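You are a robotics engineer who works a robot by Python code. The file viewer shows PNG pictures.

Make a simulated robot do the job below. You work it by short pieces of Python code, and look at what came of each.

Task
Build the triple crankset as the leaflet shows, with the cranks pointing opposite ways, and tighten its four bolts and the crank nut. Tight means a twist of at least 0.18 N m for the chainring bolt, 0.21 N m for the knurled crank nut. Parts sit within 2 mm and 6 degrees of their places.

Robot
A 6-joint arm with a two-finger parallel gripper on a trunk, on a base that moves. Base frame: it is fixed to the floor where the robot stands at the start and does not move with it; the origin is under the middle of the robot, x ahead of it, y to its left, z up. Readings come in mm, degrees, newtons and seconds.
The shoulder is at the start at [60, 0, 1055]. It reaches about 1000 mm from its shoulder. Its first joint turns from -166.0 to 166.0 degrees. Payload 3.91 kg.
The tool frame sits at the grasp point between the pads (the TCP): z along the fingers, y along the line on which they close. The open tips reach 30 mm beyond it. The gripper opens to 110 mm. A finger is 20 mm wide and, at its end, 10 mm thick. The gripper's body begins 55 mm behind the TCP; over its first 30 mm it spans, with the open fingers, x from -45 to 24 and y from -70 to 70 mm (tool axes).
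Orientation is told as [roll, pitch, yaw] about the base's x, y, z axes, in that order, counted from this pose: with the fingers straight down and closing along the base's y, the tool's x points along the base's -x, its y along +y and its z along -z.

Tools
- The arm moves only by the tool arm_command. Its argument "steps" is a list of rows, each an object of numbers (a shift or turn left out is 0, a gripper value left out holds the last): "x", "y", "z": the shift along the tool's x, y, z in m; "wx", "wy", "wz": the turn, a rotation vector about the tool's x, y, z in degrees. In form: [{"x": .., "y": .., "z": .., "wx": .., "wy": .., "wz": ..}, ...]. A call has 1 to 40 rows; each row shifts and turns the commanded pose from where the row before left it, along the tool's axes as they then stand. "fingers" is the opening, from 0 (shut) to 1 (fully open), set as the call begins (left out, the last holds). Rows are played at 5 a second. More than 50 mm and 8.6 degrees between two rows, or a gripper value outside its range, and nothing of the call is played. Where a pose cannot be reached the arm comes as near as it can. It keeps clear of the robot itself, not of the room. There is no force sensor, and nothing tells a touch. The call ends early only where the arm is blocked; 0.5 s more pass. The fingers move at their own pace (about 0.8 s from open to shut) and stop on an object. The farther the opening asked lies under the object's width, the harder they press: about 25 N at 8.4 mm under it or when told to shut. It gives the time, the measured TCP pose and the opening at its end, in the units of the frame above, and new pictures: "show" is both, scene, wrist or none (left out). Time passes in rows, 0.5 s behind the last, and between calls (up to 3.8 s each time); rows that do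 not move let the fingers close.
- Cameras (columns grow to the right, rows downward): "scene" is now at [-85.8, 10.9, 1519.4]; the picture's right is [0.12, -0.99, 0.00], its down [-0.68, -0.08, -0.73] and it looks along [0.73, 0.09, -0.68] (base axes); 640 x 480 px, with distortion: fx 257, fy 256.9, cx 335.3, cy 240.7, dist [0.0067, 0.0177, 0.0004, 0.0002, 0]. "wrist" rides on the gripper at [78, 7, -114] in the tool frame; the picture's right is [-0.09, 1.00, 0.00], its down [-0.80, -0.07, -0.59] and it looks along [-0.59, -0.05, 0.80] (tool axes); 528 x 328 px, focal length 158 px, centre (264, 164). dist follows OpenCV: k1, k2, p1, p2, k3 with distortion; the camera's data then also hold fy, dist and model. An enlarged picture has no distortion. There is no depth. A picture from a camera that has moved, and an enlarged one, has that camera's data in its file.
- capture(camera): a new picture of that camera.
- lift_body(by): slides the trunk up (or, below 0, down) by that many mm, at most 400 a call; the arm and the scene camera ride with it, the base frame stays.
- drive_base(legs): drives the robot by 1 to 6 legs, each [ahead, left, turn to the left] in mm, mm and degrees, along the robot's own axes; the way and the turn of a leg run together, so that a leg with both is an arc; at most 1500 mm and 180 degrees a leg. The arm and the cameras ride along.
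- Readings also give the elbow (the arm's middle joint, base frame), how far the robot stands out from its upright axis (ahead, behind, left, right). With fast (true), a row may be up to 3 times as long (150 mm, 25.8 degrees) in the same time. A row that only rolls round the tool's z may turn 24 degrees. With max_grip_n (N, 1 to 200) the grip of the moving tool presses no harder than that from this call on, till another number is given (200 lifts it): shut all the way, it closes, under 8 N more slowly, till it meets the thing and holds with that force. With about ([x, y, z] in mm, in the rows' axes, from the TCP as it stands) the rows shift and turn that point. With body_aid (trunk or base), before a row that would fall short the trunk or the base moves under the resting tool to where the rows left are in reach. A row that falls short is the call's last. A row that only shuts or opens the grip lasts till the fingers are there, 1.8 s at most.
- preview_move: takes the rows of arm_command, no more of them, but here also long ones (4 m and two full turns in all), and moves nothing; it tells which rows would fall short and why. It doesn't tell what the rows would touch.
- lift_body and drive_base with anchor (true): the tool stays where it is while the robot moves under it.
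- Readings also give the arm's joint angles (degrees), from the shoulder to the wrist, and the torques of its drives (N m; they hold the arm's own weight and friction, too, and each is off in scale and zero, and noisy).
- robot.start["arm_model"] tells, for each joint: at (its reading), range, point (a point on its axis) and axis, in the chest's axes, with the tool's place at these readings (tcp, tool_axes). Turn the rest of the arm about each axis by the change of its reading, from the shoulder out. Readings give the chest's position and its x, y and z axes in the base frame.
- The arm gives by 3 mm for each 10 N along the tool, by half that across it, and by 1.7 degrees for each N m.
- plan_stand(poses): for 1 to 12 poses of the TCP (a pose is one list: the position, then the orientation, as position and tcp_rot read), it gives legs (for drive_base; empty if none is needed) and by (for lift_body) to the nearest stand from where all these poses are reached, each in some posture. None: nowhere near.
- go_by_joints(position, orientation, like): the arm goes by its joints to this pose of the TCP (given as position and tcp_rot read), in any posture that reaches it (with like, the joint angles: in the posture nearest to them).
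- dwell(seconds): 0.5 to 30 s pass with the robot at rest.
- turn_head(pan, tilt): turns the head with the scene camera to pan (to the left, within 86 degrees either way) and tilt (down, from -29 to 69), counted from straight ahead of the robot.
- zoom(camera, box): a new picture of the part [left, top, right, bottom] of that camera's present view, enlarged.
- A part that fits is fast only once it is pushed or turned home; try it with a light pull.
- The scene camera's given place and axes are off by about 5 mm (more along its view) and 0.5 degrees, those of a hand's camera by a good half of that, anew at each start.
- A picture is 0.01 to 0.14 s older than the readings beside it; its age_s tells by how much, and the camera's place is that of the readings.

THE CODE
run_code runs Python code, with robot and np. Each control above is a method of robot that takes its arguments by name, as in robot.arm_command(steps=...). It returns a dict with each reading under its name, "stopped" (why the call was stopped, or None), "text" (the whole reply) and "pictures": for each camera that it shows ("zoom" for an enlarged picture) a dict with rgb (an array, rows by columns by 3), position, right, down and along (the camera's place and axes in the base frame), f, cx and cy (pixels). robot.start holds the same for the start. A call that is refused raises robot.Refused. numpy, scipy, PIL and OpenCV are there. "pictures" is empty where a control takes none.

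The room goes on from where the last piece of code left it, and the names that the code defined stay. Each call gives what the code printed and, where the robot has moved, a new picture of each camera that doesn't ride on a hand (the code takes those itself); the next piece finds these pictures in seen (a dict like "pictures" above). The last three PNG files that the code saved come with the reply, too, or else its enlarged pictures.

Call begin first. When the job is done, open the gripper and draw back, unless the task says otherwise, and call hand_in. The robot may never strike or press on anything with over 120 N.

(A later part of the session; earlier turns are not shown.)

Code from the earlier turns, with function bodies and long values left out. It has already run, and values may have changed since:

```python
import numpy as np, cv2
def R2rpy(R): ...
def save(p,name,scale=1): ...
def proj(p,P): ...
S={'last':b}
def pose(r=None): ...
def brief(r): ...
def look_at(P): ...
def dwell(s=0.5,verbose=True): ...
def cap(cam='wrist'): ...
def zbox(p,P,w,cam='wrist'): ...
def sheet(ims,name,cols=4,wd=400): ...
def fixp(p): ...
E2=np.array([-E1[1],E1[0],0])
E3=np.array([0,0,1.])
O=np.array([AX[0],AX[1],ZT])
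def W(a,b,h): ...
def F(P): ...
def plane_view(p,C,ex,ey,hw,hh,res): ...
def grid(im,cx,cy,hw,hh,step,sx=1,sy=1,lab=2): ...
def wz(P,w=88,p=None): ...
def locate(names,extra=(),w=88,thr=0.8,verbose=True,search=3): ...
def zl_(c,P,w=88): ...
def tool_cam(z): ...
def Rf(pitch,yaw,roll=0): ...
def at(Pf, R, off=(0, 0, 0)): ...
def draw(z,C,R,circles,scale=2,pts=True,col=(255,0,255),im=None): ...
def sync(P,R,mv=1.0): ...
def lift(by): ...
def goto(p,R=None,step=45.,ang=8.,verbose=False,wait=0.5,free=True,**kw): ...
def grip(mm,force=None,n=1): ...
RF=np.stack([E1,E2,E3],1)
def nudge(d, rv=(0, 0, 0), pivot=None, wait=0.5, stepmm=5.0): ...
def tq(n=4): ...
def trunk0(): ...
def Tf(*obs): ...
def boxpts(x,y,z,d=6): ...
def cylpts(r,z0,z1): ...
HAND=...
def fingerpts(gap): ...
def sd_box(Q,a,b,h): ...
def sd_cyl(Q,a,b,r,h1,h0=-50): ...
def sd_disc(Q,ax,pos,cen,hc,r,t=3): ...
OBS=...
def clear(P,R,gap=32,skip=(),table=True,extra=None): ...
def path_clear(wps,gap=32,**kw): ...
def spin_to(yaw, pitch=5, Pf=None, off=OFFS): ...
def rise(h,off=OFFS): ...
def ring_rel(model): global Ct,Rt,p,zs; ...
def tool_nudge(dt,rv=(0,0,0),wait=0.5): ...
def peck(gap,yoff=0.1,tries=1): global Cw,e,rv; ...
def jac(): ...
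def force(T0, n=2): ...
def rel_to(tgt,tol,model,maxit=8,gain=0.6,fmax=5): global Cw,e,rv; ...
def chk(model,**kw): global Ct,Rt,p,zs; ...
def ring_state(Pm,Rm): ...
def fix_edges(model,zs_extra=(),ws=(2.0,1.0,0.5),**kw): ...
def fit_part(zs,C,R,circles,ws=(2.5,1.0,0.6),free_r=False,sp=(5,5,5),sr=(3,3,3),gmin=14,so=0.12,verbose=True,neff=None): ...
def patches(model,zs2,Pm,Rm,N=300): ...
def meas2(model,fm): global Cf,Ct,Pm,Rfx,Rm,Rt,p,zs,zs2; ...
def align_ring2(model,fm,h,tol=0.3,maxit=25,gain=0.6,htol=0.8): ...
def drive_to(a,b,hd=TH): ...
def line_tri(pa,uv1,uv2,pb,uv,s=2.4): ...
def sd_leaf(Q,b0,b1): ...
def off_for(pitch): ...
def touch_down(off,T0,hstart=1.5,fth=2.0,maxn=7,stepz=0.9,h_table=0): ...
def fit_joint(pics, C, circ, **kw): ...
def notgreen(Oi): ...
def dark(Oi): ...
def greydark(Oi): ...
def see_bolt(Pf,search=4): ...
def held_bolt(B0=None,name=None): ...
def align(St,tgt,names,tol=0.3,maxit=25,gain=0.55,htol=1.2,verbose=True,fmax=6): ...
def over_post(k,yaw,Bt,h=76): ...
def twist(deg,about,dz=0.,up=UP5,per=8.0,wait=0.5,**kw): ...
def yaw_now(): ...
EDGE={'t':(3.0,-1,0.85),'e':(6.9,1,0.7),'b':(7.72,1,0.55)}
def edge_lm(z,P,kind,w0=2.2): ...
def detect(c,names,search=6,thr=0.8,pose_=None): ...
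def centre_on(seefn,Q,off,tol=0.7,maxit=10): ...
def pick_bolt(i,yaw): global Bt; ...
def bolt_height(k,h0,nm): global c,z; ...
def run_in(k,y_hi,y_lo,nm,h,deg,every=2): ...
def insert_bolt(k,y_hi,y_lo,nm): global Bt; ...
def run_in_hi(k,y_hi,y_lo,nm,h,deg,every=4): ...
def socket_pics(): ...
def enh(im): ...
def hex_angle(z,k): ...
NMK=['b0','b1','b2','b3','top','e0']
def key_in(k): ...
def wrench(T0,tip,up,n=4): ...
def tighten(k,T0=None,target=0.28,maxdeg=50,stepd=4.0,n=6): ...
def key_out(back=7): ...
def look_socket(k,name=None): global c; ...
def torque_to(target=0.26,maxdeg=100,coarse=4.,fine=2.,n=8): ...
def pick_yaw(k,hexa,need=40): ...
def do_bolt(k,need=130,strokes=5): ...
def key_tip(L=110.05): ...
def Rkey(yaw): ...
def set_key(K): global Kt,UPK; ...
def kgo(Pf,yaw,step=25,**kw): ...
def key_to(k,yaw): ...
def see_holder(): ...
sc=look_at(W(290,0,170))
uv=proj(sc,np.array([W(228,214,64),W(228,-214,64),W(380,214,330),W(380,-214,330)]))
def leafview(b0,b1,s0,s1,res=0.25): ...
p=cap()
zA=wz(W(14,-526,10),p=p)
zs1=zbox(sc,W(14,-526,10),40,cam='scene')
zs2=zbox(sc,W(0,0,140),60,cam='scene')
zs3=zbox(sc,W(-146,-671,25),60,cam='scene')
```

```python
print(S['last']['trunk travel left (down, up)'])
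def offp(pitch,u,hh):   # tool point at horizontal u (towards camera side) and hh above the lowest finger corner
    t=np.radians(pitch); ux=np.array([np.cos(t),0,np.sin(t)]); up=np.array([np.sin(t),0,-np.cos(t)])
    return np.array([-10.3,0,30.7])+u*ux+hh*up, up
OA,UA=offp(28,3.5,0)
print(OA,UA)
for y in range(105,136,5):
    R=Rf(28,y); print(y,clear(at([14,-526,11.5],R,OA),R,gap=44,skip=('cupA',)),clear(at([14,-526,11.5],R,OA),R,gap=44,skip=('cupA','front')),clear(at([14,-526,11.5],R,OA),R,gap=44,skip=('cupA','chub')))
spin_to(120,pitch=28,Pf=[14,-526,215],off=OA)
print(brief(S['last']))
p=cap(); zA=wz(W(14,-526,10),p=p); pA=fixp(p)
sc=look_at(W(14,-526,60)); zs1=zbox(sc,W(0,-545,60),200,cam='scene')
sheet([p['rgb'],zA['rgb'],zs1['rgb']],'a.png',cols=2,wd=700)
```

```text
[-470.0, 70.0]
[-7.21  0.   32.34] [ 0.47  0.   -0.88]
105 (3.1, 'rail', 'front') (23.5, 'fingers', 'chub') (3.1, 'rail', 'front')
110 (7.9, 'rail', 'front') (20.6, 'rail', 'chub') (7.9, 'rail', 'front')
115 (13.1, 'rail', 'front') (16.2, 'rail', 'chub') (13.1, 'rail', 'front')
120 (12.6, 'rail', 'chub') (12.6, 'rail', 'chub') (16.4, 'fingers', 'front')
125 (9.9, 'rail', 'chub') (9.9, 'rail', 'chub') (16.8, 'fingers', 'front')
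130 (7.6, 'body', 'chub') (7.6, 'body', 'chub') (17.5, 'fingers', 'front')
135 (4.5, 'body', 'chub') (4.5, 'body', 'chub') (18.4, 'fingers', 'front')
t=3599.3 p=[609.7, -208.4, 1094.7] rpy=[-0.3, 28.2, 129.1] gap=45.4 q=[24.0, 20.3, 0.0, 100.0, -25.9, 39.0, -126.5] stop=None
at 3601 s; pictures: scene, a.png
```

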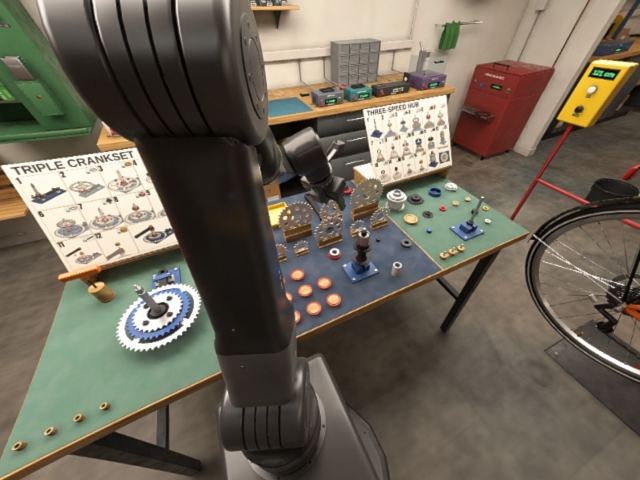

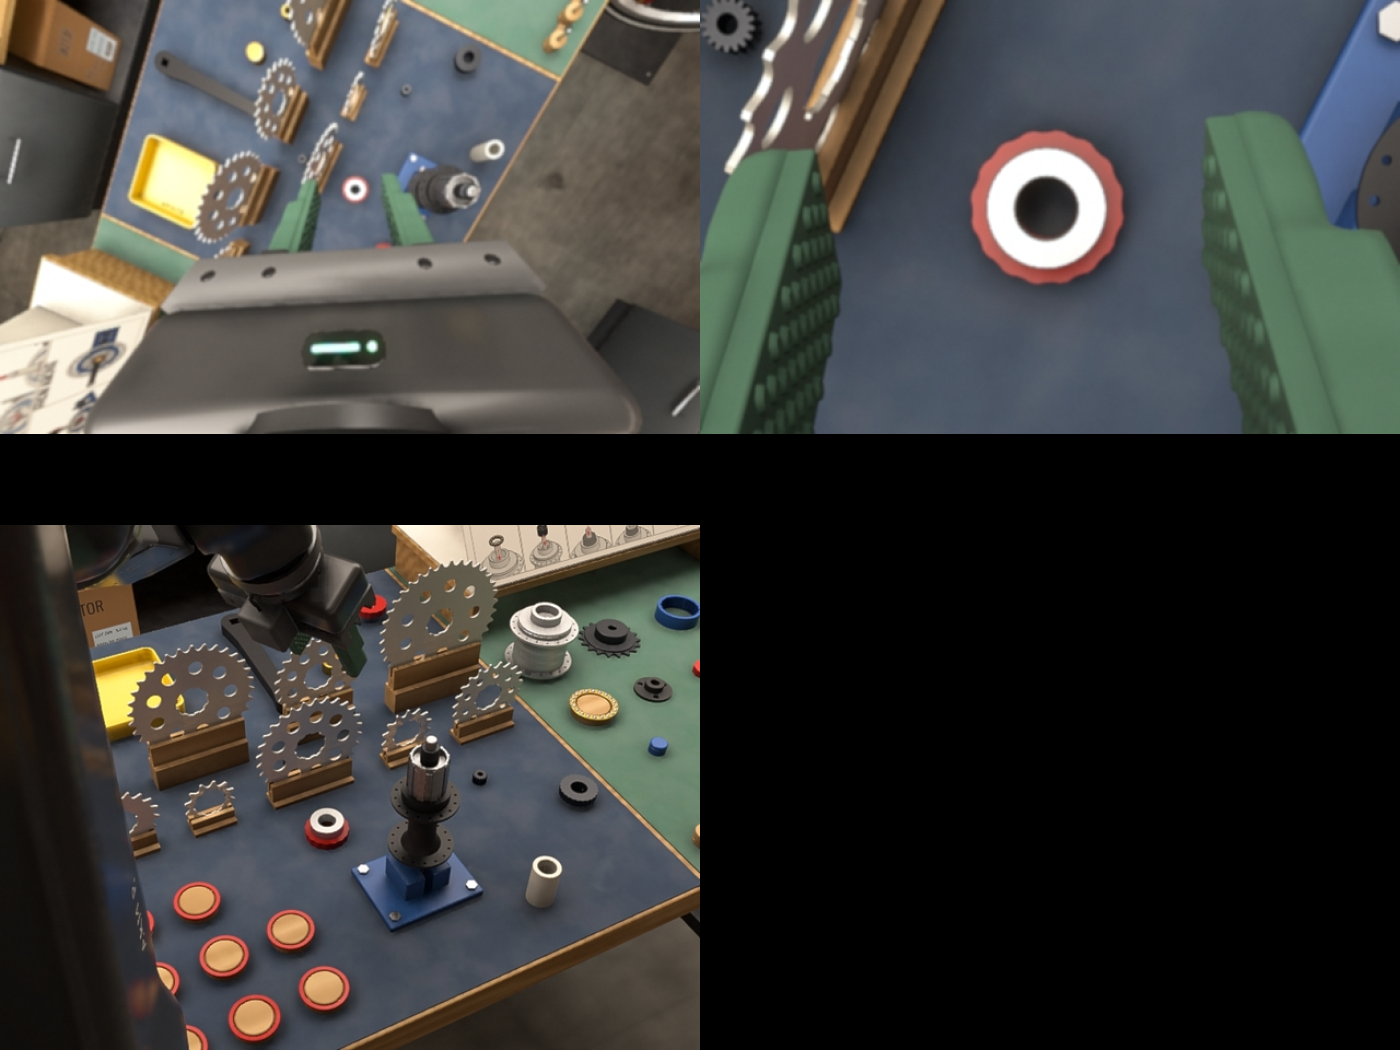

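```python
def ov(z,scale=2):
    im=cv2.resize(z['rgb'],None,fx=scale,fy=scale,interpolation=cv2.INTER_CUBIC)
    Rv=RF@np.array([[0,0,1],[1,0,0],[0,1,0.]])
    im=draw(z,W(77,-540,64),Rv,[(0,0,0,60)],scale,False,im=im)
    im=draw(z,W(77,-428,34),Rv,[(0,0,0,30)],scale,False,im=im)
    im=draw(z,W(161,-455,98),Rv,[(0,0,0,70)],scale,False,im=im)
    im=draw(z,W(-82,-575,0),RF,[(0,0,118,33),(0,0,170,19),(0,0,190,8)],scale,False,(0,255,255),im=im)
    im=draw(z,W(14,-526,0),RF,[(0,0,0,22.5),(0,0,21,17)],scale,False,(0,255,0),im=im)
    return im
z1=wz(W(0,-545,80),w=230); z2=zbox(sc,W(0,-545,70),110,cam='scene')
save(ov(z1),'a.png'); save(ov(z2),'b.png')
circ=[(0,0,0,17,-1,list(range(0,360,6))),(0,0,0,9,1,list(range(0,360,10)))]
C,_=fit_part([zA],W(14,-526,21),RF,circ,ws=(3,1.5,0.8),sp=(3,3,1e-3),sr=(1e-3,)*3,free_r=1.5); print(F(C))
```

```text
fit n 96 inl 96 rms 0.04 dx [ 1.51 -3.06 -0.   -0.    0.   -0.  ] sd [0.02 0.02 0.   0.   0.   0.  ] r [16.58  8.91]
[  15.51 -529.06   21.  ]
at 3601 s; pictures: a.png, b.png
```

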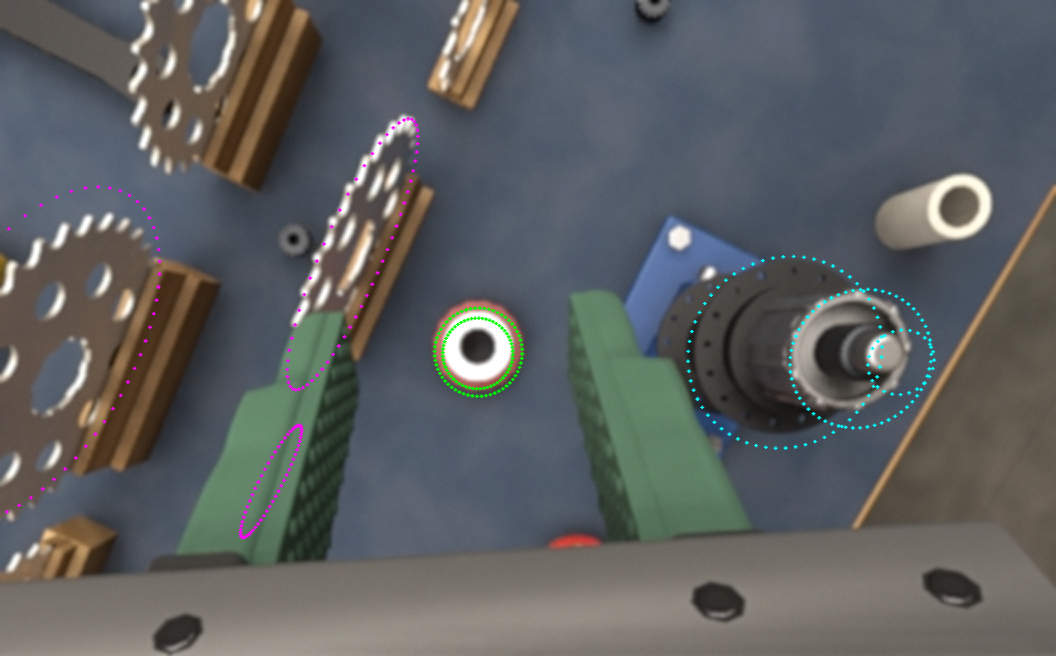

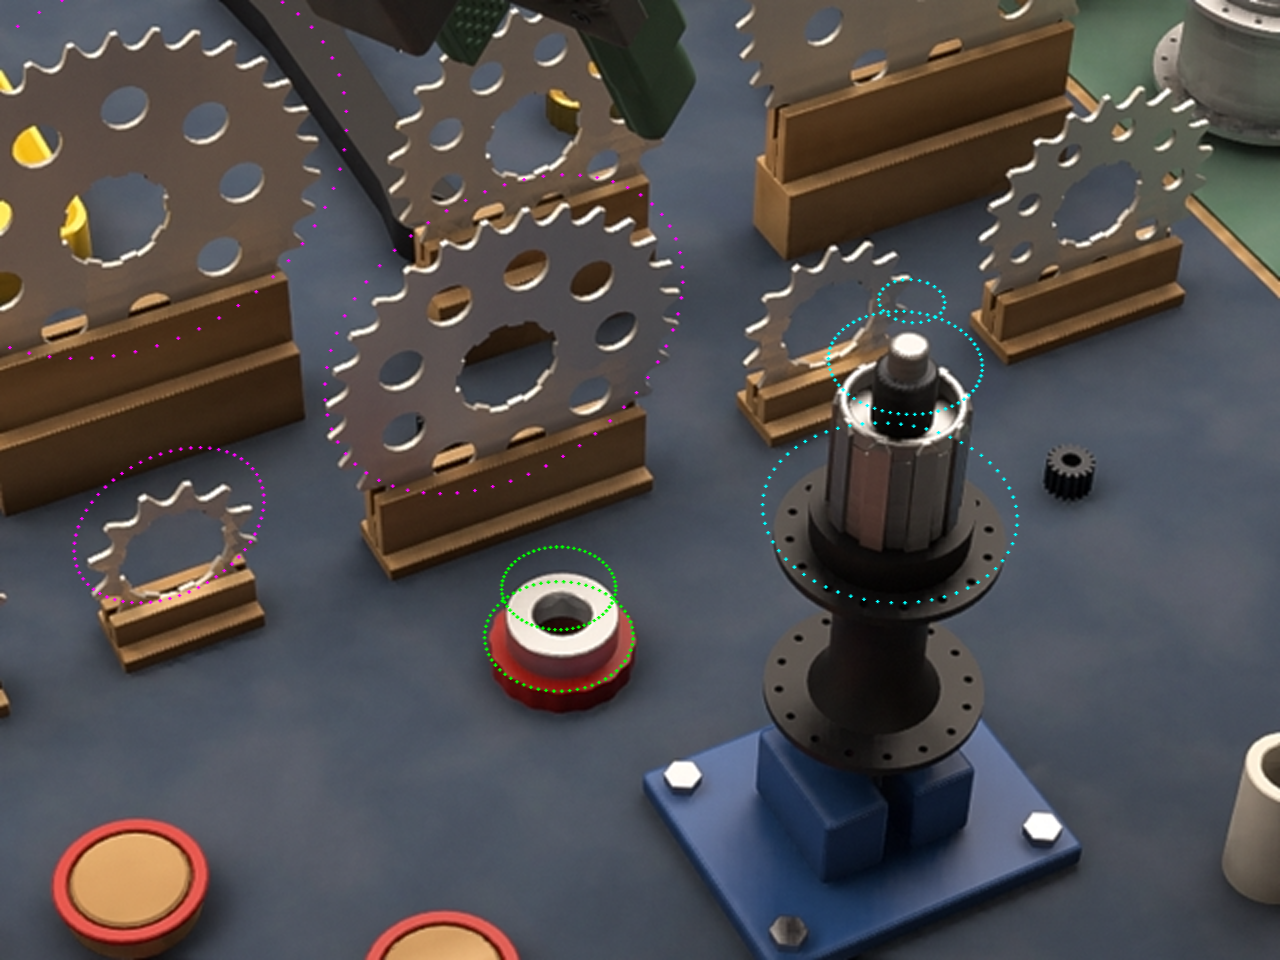

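```python
CA=np.array([15.5,-529.1])
for y in (116,118,120,122):
    R=Rf(28,y); wps=[(at([*CA,215],R,OA),R),(at([*CA,10],R,OA),R)]
    print(y,path_clear(wps,gap=46,skip=('cupA','front')),path_clear(wps,gap=46,skip=('cupA','chub')))
RA=Rf(28,119)
goto(at([*CA,150],RA,OA),RA,step=20)
T0=tq(3); views=[zA]
for h in (120,90,70,50,32):
    lift(h-F(S['cmd'][0]+S['cmd'][1]@OA)[2]); dwell(0.5,False); f=force(T0); z=wz(W(*CA,21)); views.append(z)
    C,_=fit_part([z],W(*CA,21),RF,[(0,0,0,16.6,-1,list(range(0,360,6))),(0,0,0,8.9,1,list(range(0,360,10)))],ws=(2.5,1.2,0.7),sp=(3,3,1e-3),sr=(1e-3,)*3,free_r=1.5,verbose=False)
    print(h,F(pose()[0]+pose()[1]@OA),f,F(C),S['fit']['rad'],S['fit']['n'],'cam h',F(z['position'])[2])
    if np.linalg.norm(f)>4: break
zs=zbox(cap('scene'),W(0,-535,70),110,cam='scene')
sheet([z['rgb'],zs['rgb']],'a.png',cols=2,wd=750)
```

```text
116 (14.0, 'rail', 'chub') (10.9, 'rail', 'front')
118 (12.7, 'rail', 'chub') (13.0, 'rail', 'front')
120 (11.5, 'rail', 'chub') (14.0, 'fingers', 'front')
122 (10.4, 'rail', 'chub') (14.2, 'fingers', 'front')
120 [  14.17 -529.66  118.97] [ 0.05  0.04 -0.02] [  15.44 -529.26   21.  ] [16.52  9.01] 96 cam h 282.34353563056425
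90 [  15.63 -529.39   88.67] [-0.05 -0.21 -0.04] [  14.51 -528.9    21.  ] [16.48  9.05] 96 cam h 251.94304493832306
70 [  14.77 -529.05   68.77] [0.18 0.03 0.2 ] [  15.14 -528.14   21.  ] [16.47  9.01] 96 cam h 231.84386048339002
50 [  14.93 -529.99   48.07] [ 0.2  -0.12 -0.05] [  13.87 -528.53   21.  ] [16.39  9.05] 96 cam h 211.0457510616177
32 [  14.44 -528.59   31.87] [ 0.15 -0.11 -0.07] [  16.41 -529.3    21.  ] [16.37  9.05] 96 cam h 193.34387191850078
at 3612 s; pictures: scene, a.png
```

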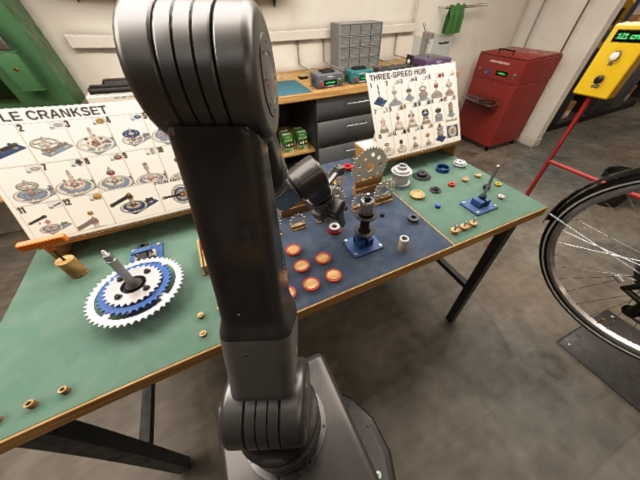

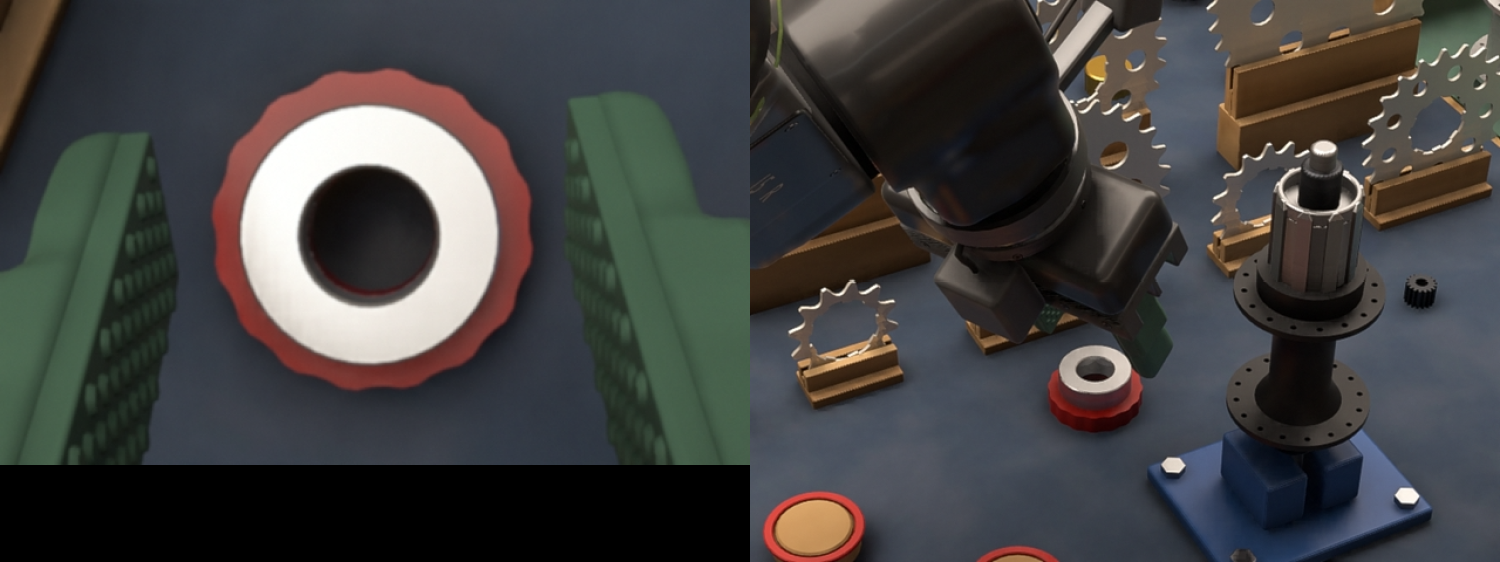

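```python
CUPA=[(0,0,0,16.4,-1,list(range(0,360,6))),(0,0,0,9.05,1,list(range(0,360,10)))]
def see_circ(Q,model,ws=(2.5,1.2,0.7),w=88):
    z=wz(W(*Q),w=w); C,_=fit_part([z],W(*Q),RF,model,ws=ws,sp=(3,3,1e-3),sr=(1e-3,)*3,free_r=0.7,verbose=False)
    return F(C),S['fit']['n'],z
Q,z=centre_on(lambda Q:see_circ(Q,CUPA),np.array([*CA,20]),OA,tol=0.6)
print(grip(41,200))
T0=tq(3)
ok=touch_down(OA,T0,hstart=13.5,maxn=8)
print(F(pose()[0]+pose()[1]@OA))
Q,n,z=see_circ(Q,CUPA); print(Q-F(pose()[0]+pose()[1]@OA),n,S['fit']['rad'])
zs=zbox(cap('scene'),W(0,-535,70),110,cam='scene')
sheet([z['rgb'],zs['rgb']],'a.png',cols=2,wd=750)
```

```text
centred [ -0.12   0.09 -10.87] score 96.00 6
41.2
no touch 7.458125783422247 [-0.16  0.21  1.58]
[  15.63 -527.84    7.46]
[-0.63  0.35 12.54] 96 [16.45  9.12]
at 3632 s; pictures: scene, a.png
```

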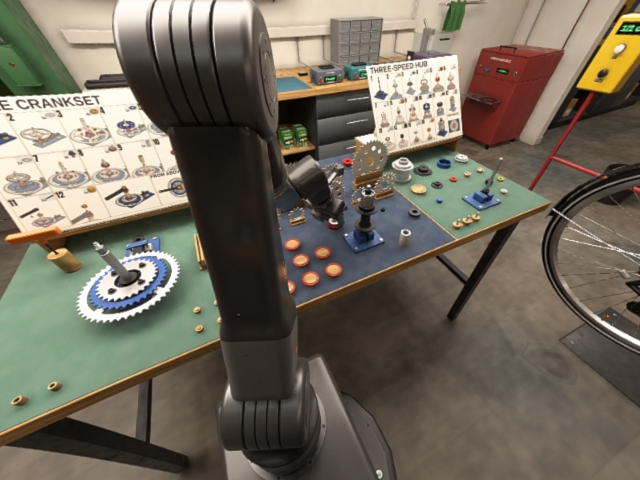

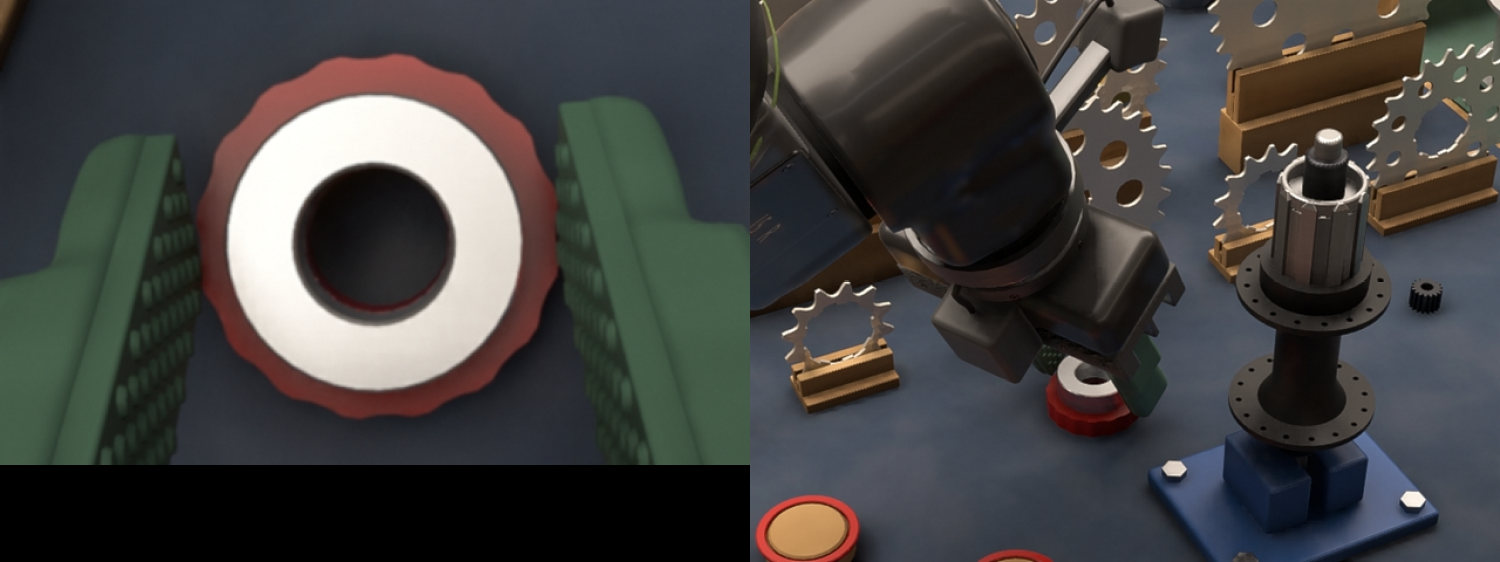

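```python
dwell(0.5,False); print(force(T0,3), F(pose()[0]+pose()[1]@OA))
lift(2.7); dwell(0.5,False); print(force(T0,3), F(pose()[0]+pose()[1]@OA))
print(grip(0,12)); print(grip(0,200)); print(force(T0,3))
P_,Rr=pose(); hs=F(P_+Rr@OA)[2]; RGA=Rr.copy()
def held_fit(Ct,Rt,model,ws=(1.5,0.8,0.5),sp=(2,2,.3),sr=(2,2,1e-3),free_r=0.3,verbose=True,w=88):
    p=tool_cam(cap()); z=tool_cam(zbox(p,Ct,w))
    C,R=fit_part([z],Ct,Rt,model,ws=ws,sp=sp,sr=sr,free_r=free_r,gmin=10,verbose=verbose); return C,R,z
Ct=Rr.T@(W(*Q)-P_); Rt=Rr.T@RF
CtA,RtA,z=held_fit(Ct,Rt,CUPA,sr=(1e-3,)*3); print(Ct,CtA,OA+UA*(20-hs),hs)
lift(15); dwell(0.5,False); print(force(T0,3),S['last']['finger_gap'])
C2,R2,z=held_fit(CtA,RtA,CUPA,sr=(1e-3,)*3)
zs=zbox(cap('scene'),W(10,-530,30),50,cam='scene')
sheet([draw(z,C2,R2,CUPA),zs['rgb']],'a.png',cols=2,wd=750)
```

```text
[-1.5  -1.04  4.22] [  15.6  -527.86    7.46]
[-0.15 -0.01  0.1 ] [  15.65 -528.39    8.23]
33.3
33.1
[ 0.02  0.05 -0.41]
fit n 96 inl 96 rms 0.02 dx [ 0.84 -0.6   0.04 -0.    0.   -0.  ] sd [0.02 0.03 0.3  0.   0.   0.  ] r [16.69  9.25]
[-3.63  0.5  24.39] [-2.78  0.05 24.79] [-3.12  0.   24.66] 11.2972102004735
[-0.16 -0.13 -0.74] 33.1
fit n 96 inl 96 rms 0.02 dx [ 0.   -0.02  0.04 -0.   -0.    0.  ] sd [0.02 0.03 0.3  0.   0.   0.  ] r [16.69  9.25]
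at 3640 s; pictures: scene, a.png
```

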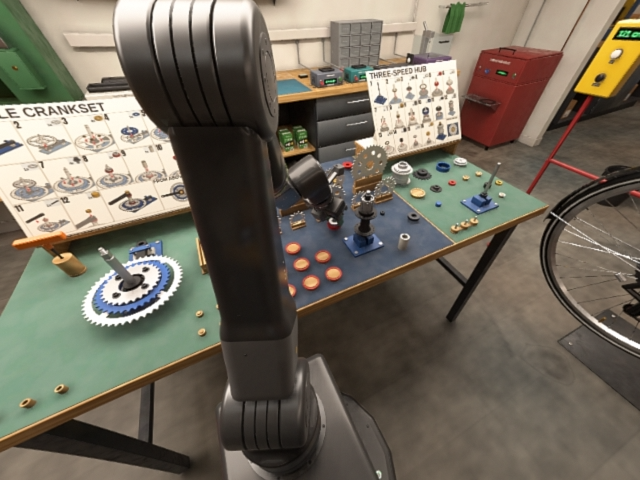

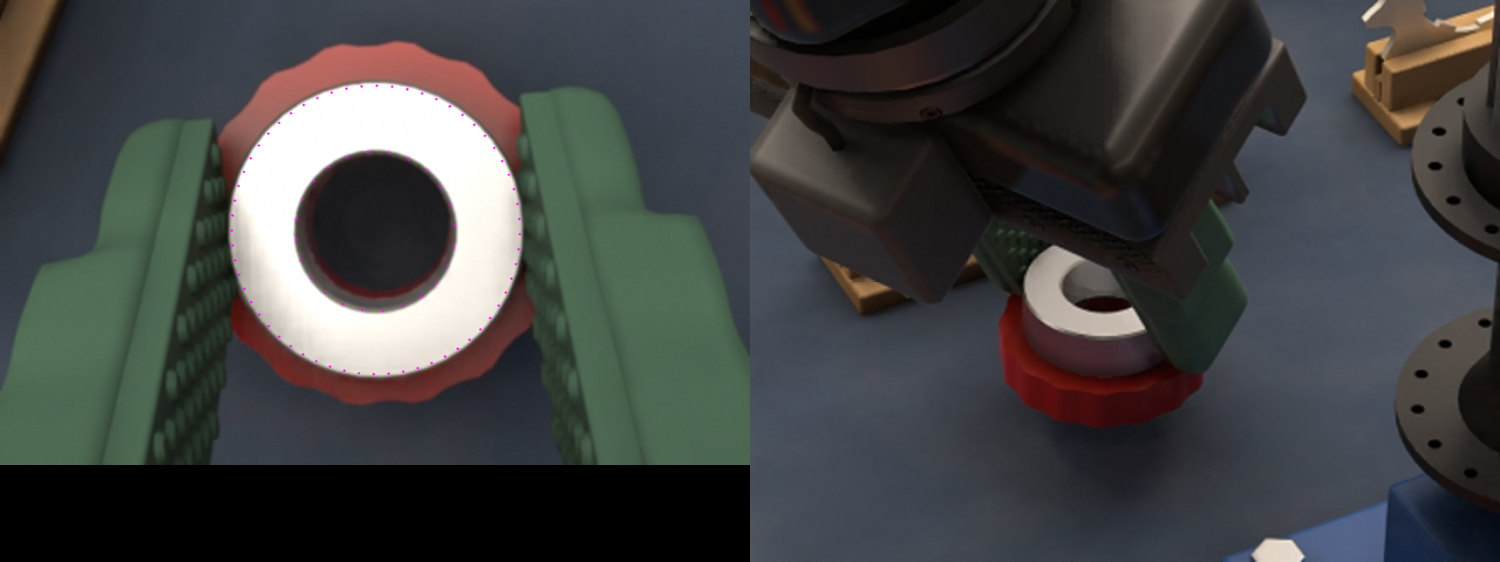

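```python
trunk0(); dwell(0.5,False); sync(*pose()); rise(240,OA)
OBS.pop('cupA')
BA_=CtA-UA*20
for y in (60,90,120,150,180):
    R=Rf(28,y); wps=[(at([0,0,200],R,BA_),R),(at([0,0,58.7],R,BA_),R)]
    print(y,path_clear(wps,gap=44,skip=('spindle','hub')),path_clear(wps,gap=44))
spin_to(100,pitch=28,Pf=[0,-200,235],off=BA_)
spin_to(90,pitch=28,Pf=[0,0,215],off=BA_)
R90=Rf(28,90); goto(at([0,0,185],R90,BA_),R90,step=10)
C2,R2,z=held_fit(CtA,RtA,CUPA,sr=(1e-3,)*3)
p=cap(); z2=wz(W(0,0,100),p=p,w=150)
sheet([draw(z,C2,R2,CUPA),draw(z2,O,RF,[(0,0,169.3,3),(0,0,58.7,17.4)],pts=False)],'a.png',cols=2,wd=750); print(brief(S['last']))
```

```text
60 (12.7, 'fingers', 'smallring') (10.6, 'rail', 'spindle')
90 (12.7, 'fingers', 'smallring') (10.6, 'rail', 'spindle')
120 (12.7, 'fingers', 'smallring') (10.6, 'rail', 'spindle')
150 (12.7, 'fingers', 'smallring') (10.6, 'rail', 'spindle')
180 (12.7, 'fingers', 'smallring') (10.6, 'rail', 'spindle')
fit n 96 inl 96 rms 0.02 dx [-0.01  0.01  0.04 -0.   -0.    0.  ] sd [0.02 0.03 0.3  0.   0.   0.  ] r [16.68  9.26]
t=3651.5 p=[515.2, 310.6, 1077.8] rpy=[-0.1, 28.0, 99.2] gap=33.1 q=[-47.1, 32.0, 0.0, 84.3, -18.7, 85.2, -37.6] stop=None
at 3651 s; pictures: scene, a.png
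```

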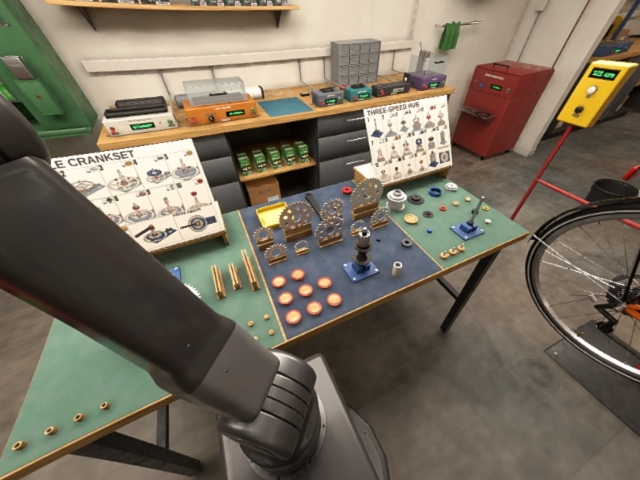

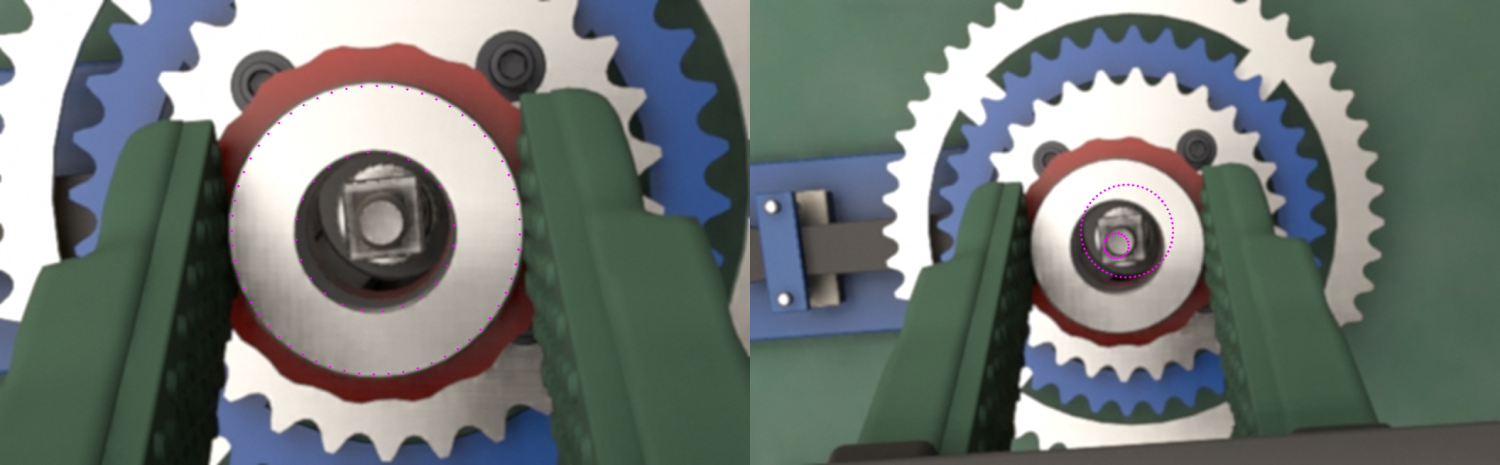

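```python
nudge([42,0,0],stepmm=10)
M2=[(0,0,0,16.69,-1,list(range(0,360,6))),(0,0,0,9.25,1,list(range(0,360,10))),(0,0,-20,9.0,-1,list(range(0,360,8)))]
C2,R2,z=held_fit(CtA,RtA,M2,ws=(1.0,0.6,0.4),sr=(2,2,1e-3),free_r=0.5)
print(np.degrees(np.cross(R2[:,2],UA)),np.degrees(np.cross(RtA[:,2],UA)))
save(draw(z,C2,R2,M2),'a.png')
nudge([-42,0,0],stepmm=10)
```

```text
fit n 141 inl 141 rms 0.04 dx [-0.01 -0.    0.    0.26  0.14  0.  ] sd [0.02 0.03 0.3  0.1  0.1  0.  ] r [16.69  9.27  8.86]
[ 0.08 -0.1   0.04] [ 0.08 -0.4   0.04]
at 3655 s; pictures: scene, a.png
```

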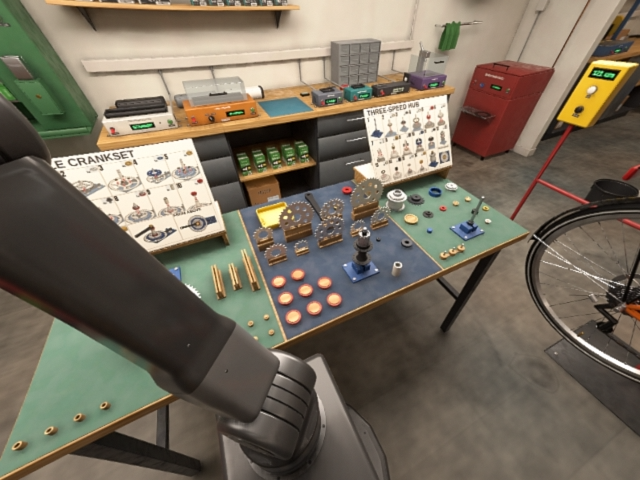

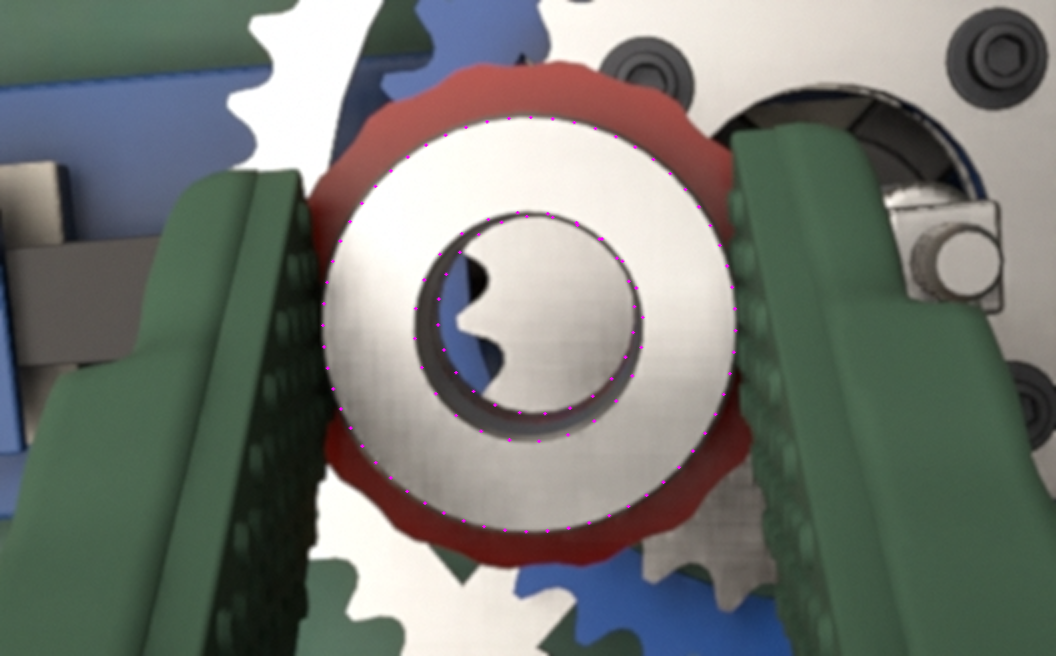

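```python
print(EDGE)
CtA,RtA=C2,R2; UA2=R2[:,2]; BA_=CtA-UA2*20
def see_tip(Bt,r=3.0,h=169.3):
    P_,Rr=pose(); G=F(P_+Rr@Bt); z=wz(W(0,0,h)); best=None
    for g in (S.get('tipF',np.zeros(2)),G[:2]):
        try: C,_=fit_part([z],W(*g,h),RF,[(0,0,0,r,-1,list(range(0,360,8)))],ws=(1.6,0.8,0.4),sp=(3,3,1e-3),sr=(1e-3,)*3,gmin=10,verbose=False,free_r=0.05,so=0.1)
        except Exception: continue
        if best is None or S['fit']['n']>best[1]: best=(C,S['fit']['n'],S['fit'])
    C,n,S['fit']=best; e=G-F(C); e[2]=G[2]
    return e,n,z,C
def servo_tip(Bt,hb,tol=0.25,maxit=25,htol=1.0,fmax=5,see=see_tip,nmin=30):
    T0=tq(2); log=[]
    for it in range(maxit):
        e,n,z,C=see(Bt); log.append((round(float(np.hypot(*e[:2])),2),n))
        if n<nmin: print('weak fit',e,n); return False,z,C
        if log[-1][0]<tol+0.01*max(0,it-10) and abs(e[2]-hb)<htol: print('ok',e,log); return True,z,C
        if it and np.linalg.norm(force(T0,1))>fmax: print('CONTACT',e,log); return False,z,C
        g=0.9 if it==0 and log[-1][0]>1.5 else 0.5
        nudge([-g*e[0],-g*e[1],-0.4*np.clip(e[2]-hb,-3,3)])
    print('not aligned',e,log); return False,z,C
goto(at([0,0,174],R90,BA_),R90,step=5)
ok,z,C=servo_tip(BA_,174,tol=0.7,htol=2)
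if ok:
    lift(-10); dwell(0.5,False)
    ok,z,C=servo_tip(BA_,164,tol=0.22,htol=1.5)
print(R2rpy(pose()[1]))
save(draw(z,C,RF,[(0,0,0,3)]),'a.png')
```

```text
{'t': (3.0, -1, 0.85), 'e': (6.9, 1, 0.7), 'b': (7.72, 1, 0.55)}
ok [ -0.34  -0.13 173.01] [(1.21, 45), (1.14, 45), (1.18, 45), (0.36, 45)]
ok [ -0.18   0.06 163.33] [(3.01, 45), (1.79, 45), (2.35, 45), (0.52, 45), (0.81, 45), (1.42, 45), (1.63, 45), (0.19, 45)]
[ 0.  28.1 99.1]
at 3668 s; pictures: scene, a.png
```

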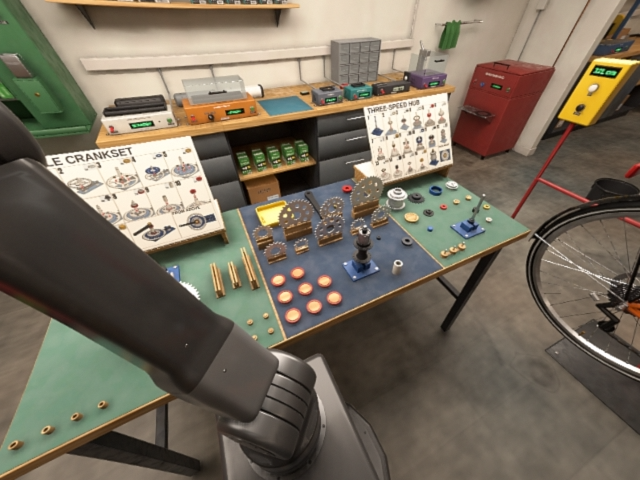

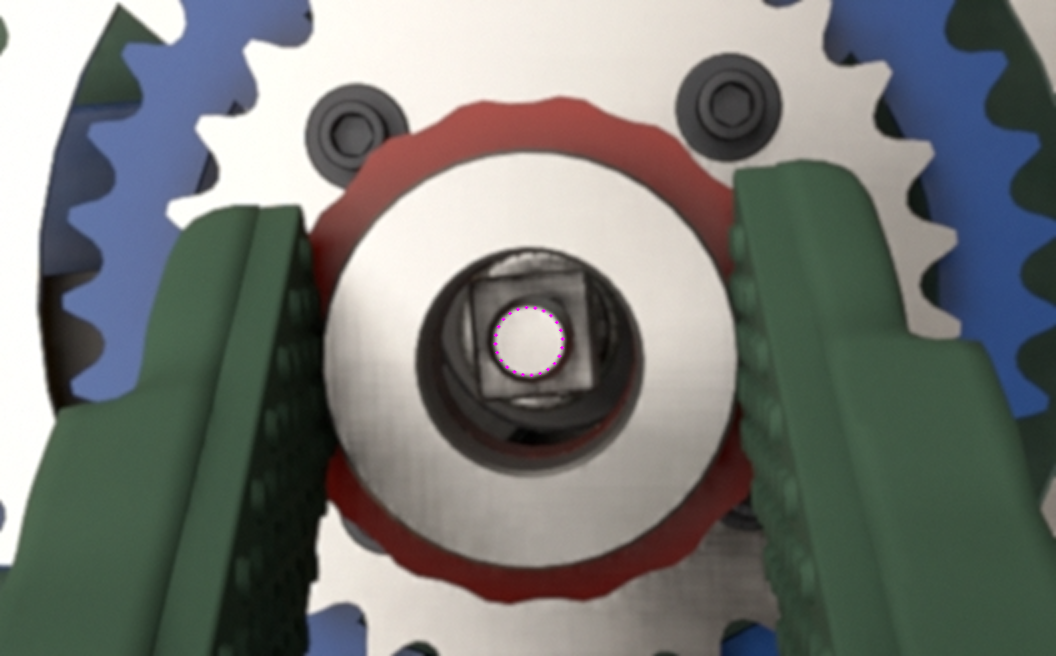

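```python
def go_down(Bt,steps,T0,fz=3.5,fxy=6,see=see_tip):
    for s in steps:
        lift(-s); dwell(0.5,False); f=force(T0)
        try: e,n,z,C=see(Bt)
        except Exception: e,n,z=F(pose()[0]+pose()[1]@Bt),0,None
        print(s,e,n,f)
        if f[2]>fz or np.hypot(*f[:2])>fxy: return False,z
    return True,z
T0=tq(4)
ok,z=go_down(BA_,[1.5]*6+[2]*3+[1.5]*4+[2,3],T0)
save(z,'a.png',1.5)
```

```text
1.5 [ -1.68   0.79 163.53] 45 [ 0.07 -0.17 -0.05]
1.5 [ -0.83   1.51 161.13] 45 [ 0.16 -0.19  0.11]
1.5 [ -0.09   0.06 159.33] 45 [0.06 0.02 0.05]
1.5 [ -0.66   1.26 158.13] 45 [-0.1  -0.03  0.09]
1.5 [  1.83   0.25 157.03] 45 [-0.01  0.05  0.08]
1.5 [ -1.15   0.4  155.13] 45 [-0.04 -0.13  0.09]
2 [  0.87  -1.   153.84] 45 [ 0.58 -0.47  1.33]
2 [  0.54   0.53 151.34] 45 [ 2.44 -2.16  1.22]
2 [  0.85  -1.05 149.34] 45 [ 2.46 -1.81  0.76]
1.5 [ -0.62   1.04 147.24] 45 [ 1.88 -1.14  0.67]
1.5 [  0.78  -0.94 146.74] 45 [ 2.33 -1.77  0.93]
1.5 [ -0.61  -0.69 143.54] 45 [ 2.2  -1.98 -0.29]
1.5 [  0.41   0.2  142.94] 45 [ 2.4  -1.78  1.02]
2 [  0.61   0.84 140.54] 45 [ 2.42 -2.04  0.28]
3 [ -0.9   -0.49 139.16] 45 [ 2.6  -1.99  0.74]
at 3690 s; pictures: scene, a.png
```

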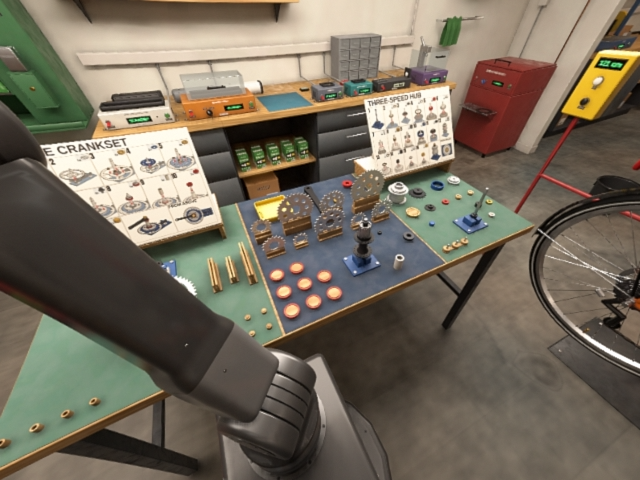

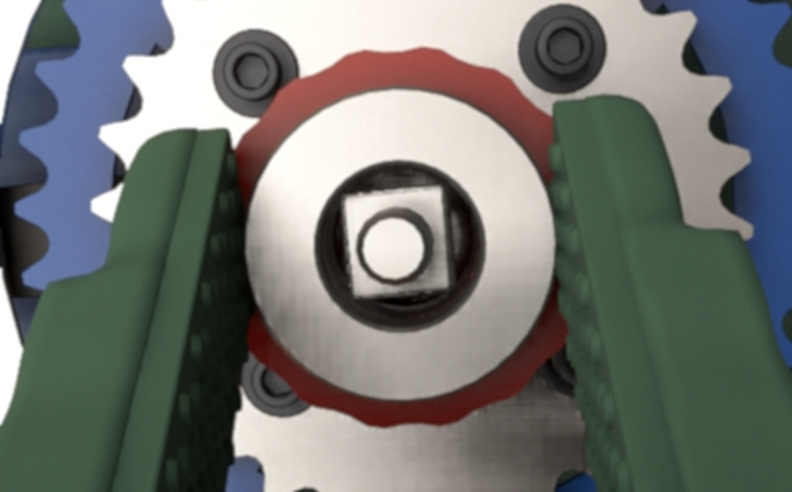

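```python
def see_tip(Bt,r=3.0,h=169.3):
    # all in the tool frame, so that the noise of the pose readings drops out
    P_,Rr=pose(); Rt=Rr.T@RF; Tt=Rr.T@(W(0,0,h)-P_); z=tool_cam(zbox(tool_cam(cap()),Tt,88)); best=None
    Ta=Bt+Rt[:,2]*((Tt-Bt)@Rt[:,2])
    for g in (Tt,Ta):
        try: C,_=fit_part([z],g,Rt,[(0,0,0,r,-1,list(range(0,360,8)))],ws=(1.6,0.8,0.4),sp=(3,3,1e-3),sr=(1e-3,)*3,gmin=10,verbose=False,free_r=0.05,so=0.1)
        except Exception: continue
        if best is None or S['fit']['n']>best[1]: best=(C,S['fit']['n'],S['fit'])
    C,n,S['fit']=best; e=Rt.T@(Bt-C); e[2]+=h; S['Rt']=Rt
    return e,n,z,C
def slide_to(Bt,hend,T0,big=6,fine_from=4,fz=3.5,gain=0.12):
    for it in range(60):
        h=F(S['cmd'][0]+S['cmd'][1]@Bt)[2]; s=min(big,max(1.0,h-hend-fine_from))
        lift(-s); dwell(0.5,False); f=force(T0); hr=F(pose()[0]+pose()[1]@Bt)[2]; print('%.1f %.1f'%(h-s,hr),f,end=' | ')
        if f[2]>fz+0.5*np.hypot(*f[:2]) or np.hypot(*f[:2])>9 or h-s<hend-3.5: break
        if np.hypot(*f[:2])>2.8 and h-s>hend+6: nudge([gain*f[0],gain*f[1],0],wait=0)
    print(); return hr,f
nudge([0.5,-0.4,0]); print(force(T0), F(S['cmd'][0]+S['cmd'][1]@BA_), F(pose()[0]+pose()[1]@BA_))
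hr,f=slide_to(BA_,58.7,T0)
sc=look_at(W(0,0,80)); zs=zbox(sc,W(0,0,100),90,cam='scene')
z=wz(W(0,0,80),w=130)
sheet([z['rgb'],zs['rgb']],'a.png',cols=2,wd=750)
```

```text
[ 2.51 -1.92  0.9 ] [  0.82   0.05 138.43] [ -0.57  -1.27 139.14]
132.4 132.8 [ 1.91 -1.77  1.2 ] | 126.4 126.9 [-0.29 -0.84  0.39] | 120.4 120.3 [ 0.05 -0.15 -0.04] | 114.4 112.8 [-0.12 -0.59  0.37] | 108.4 107.8 [ 0.02 -0.6  -0.02] | 102.4 102.7 [ 1.71 -1.88  1.4 ] | 96.4 96.4 [ 1.95 -1.6   0.95] | 90.4 91.4 [ 1.67 -1.35  1.27] | 84.4 84.5 [-0.03 -0.61 -0.01] | 78.4 79.2 [-0.   -0.58  0.32] | 72.4 72.1 [-0.15 -0.39  0.21] | 66.4 65.7 [ 1.53 -1.61  1.16] | 62.7 61.8 [-0.24 -0.33  0.37] | 61.7 62.0 [ 2.05 -1.79  0.99] | 60.7 60.2 [-0.12 -0.48 -0.23] | 59.7 59.3 [-0.2  -0.72  0.13] | 58.7 59.2 [ 2.   -1.7   0.95] | 57.7 58.5 [-0.23 -0.62  1.77] | 56.7 58.4 [-0.12 -0.51  5.08] |
at 3720 s; pictures: scene, a.png
```

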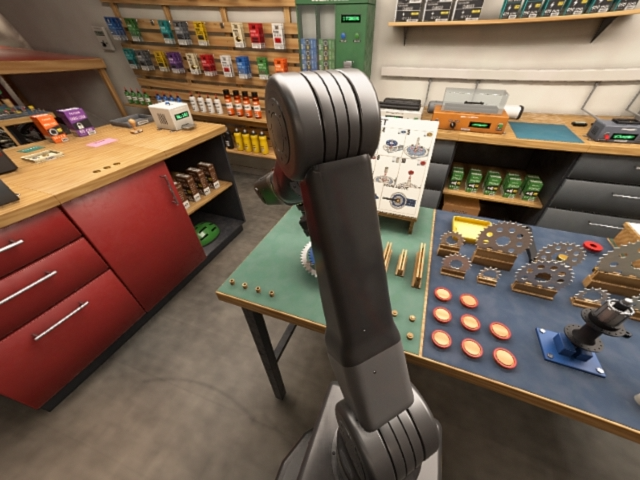

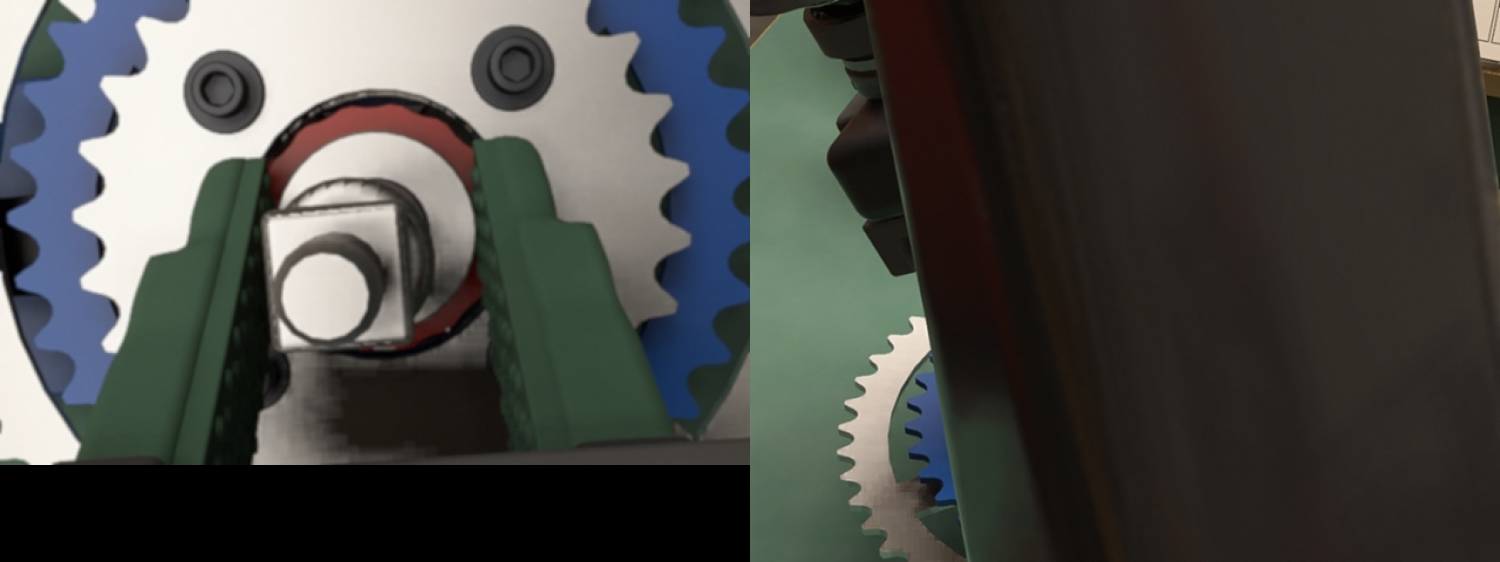

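```python
lift(-1.5); dwell(0.5,False); print(force(T0,3),F(pose()[0]+pose()[1]@BA_))
lift(2.5); dwell(0.5,False)
print(grip(38)); print(grip(48))
lift(60); trunk0(); dwell(0.5,False); sync(*pose()); rise(215,OA)
OBS['cupA']=lambda Q:sd_cyl(Q,0,0,22,79,58)
# side look at the spindle: camera about 110 mm off the axis
SV=[]
for y,Pf in ((0,[-25,0,200]),(90,[0,-25,200])):
    R=Rf(-10,y); print(clear(at(Pf,R,OA),R,gap=48))
spin_to(0,pitch=-5,Pf=[-45,0,215],off=OA)
R=Rf(-15,0); P=at([-45,0,150],R,OA); print(path_clear([tuple(S['cmd'][:2]),(P,R)],gap=48))
goto(P,R,step=15)
c=locate(NMK,extra=[W(0,0,150),W(0,0,70)])
z1=zl_(c,W(0,0,150)); z2=zl_(c,W(0,0,70)); SV.append((z1,z2))
print(F(z1['position']))
def sideb(p,a,b,h,hw,hh,res,step=10):  # plane a=const, right=-b
    return grid(plane_view(p,W(a,b,h),-E2,E3,hw,hh,res),b,h,hw,hh,step,sx=-1)
sheet([z1['rgb'],z2['rgb'],sideb(z1,-5.8,0,152,20,20,0.05,2),sideb(z2,-17,0,70,25,25,0.06,5)],'a.png',cols=2,wd=750)
```

```text
[ 0.08 -0.56  7.7 ] [-0.12 -1.39 58.43]
38.0
47.9
(43.8, 'fingers', 'spindle')
(43.8, 'fingers', 'spindle')
(40.7, 'fingers', 'spindle')
loc ['b0', 'b1', 'b2', 'b3'] corr [-0.2   0.33 -0.1   0.02  0.    0.  ] sd [0.29 0.26 0.36] maxres 0.4 TCP F [-62.05   0.31 178.77] rpy [ -0.04 -14.97   9.19]
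[-163.62    6.22  262.83]
at 3735 s; pictures: scene, a.png
```

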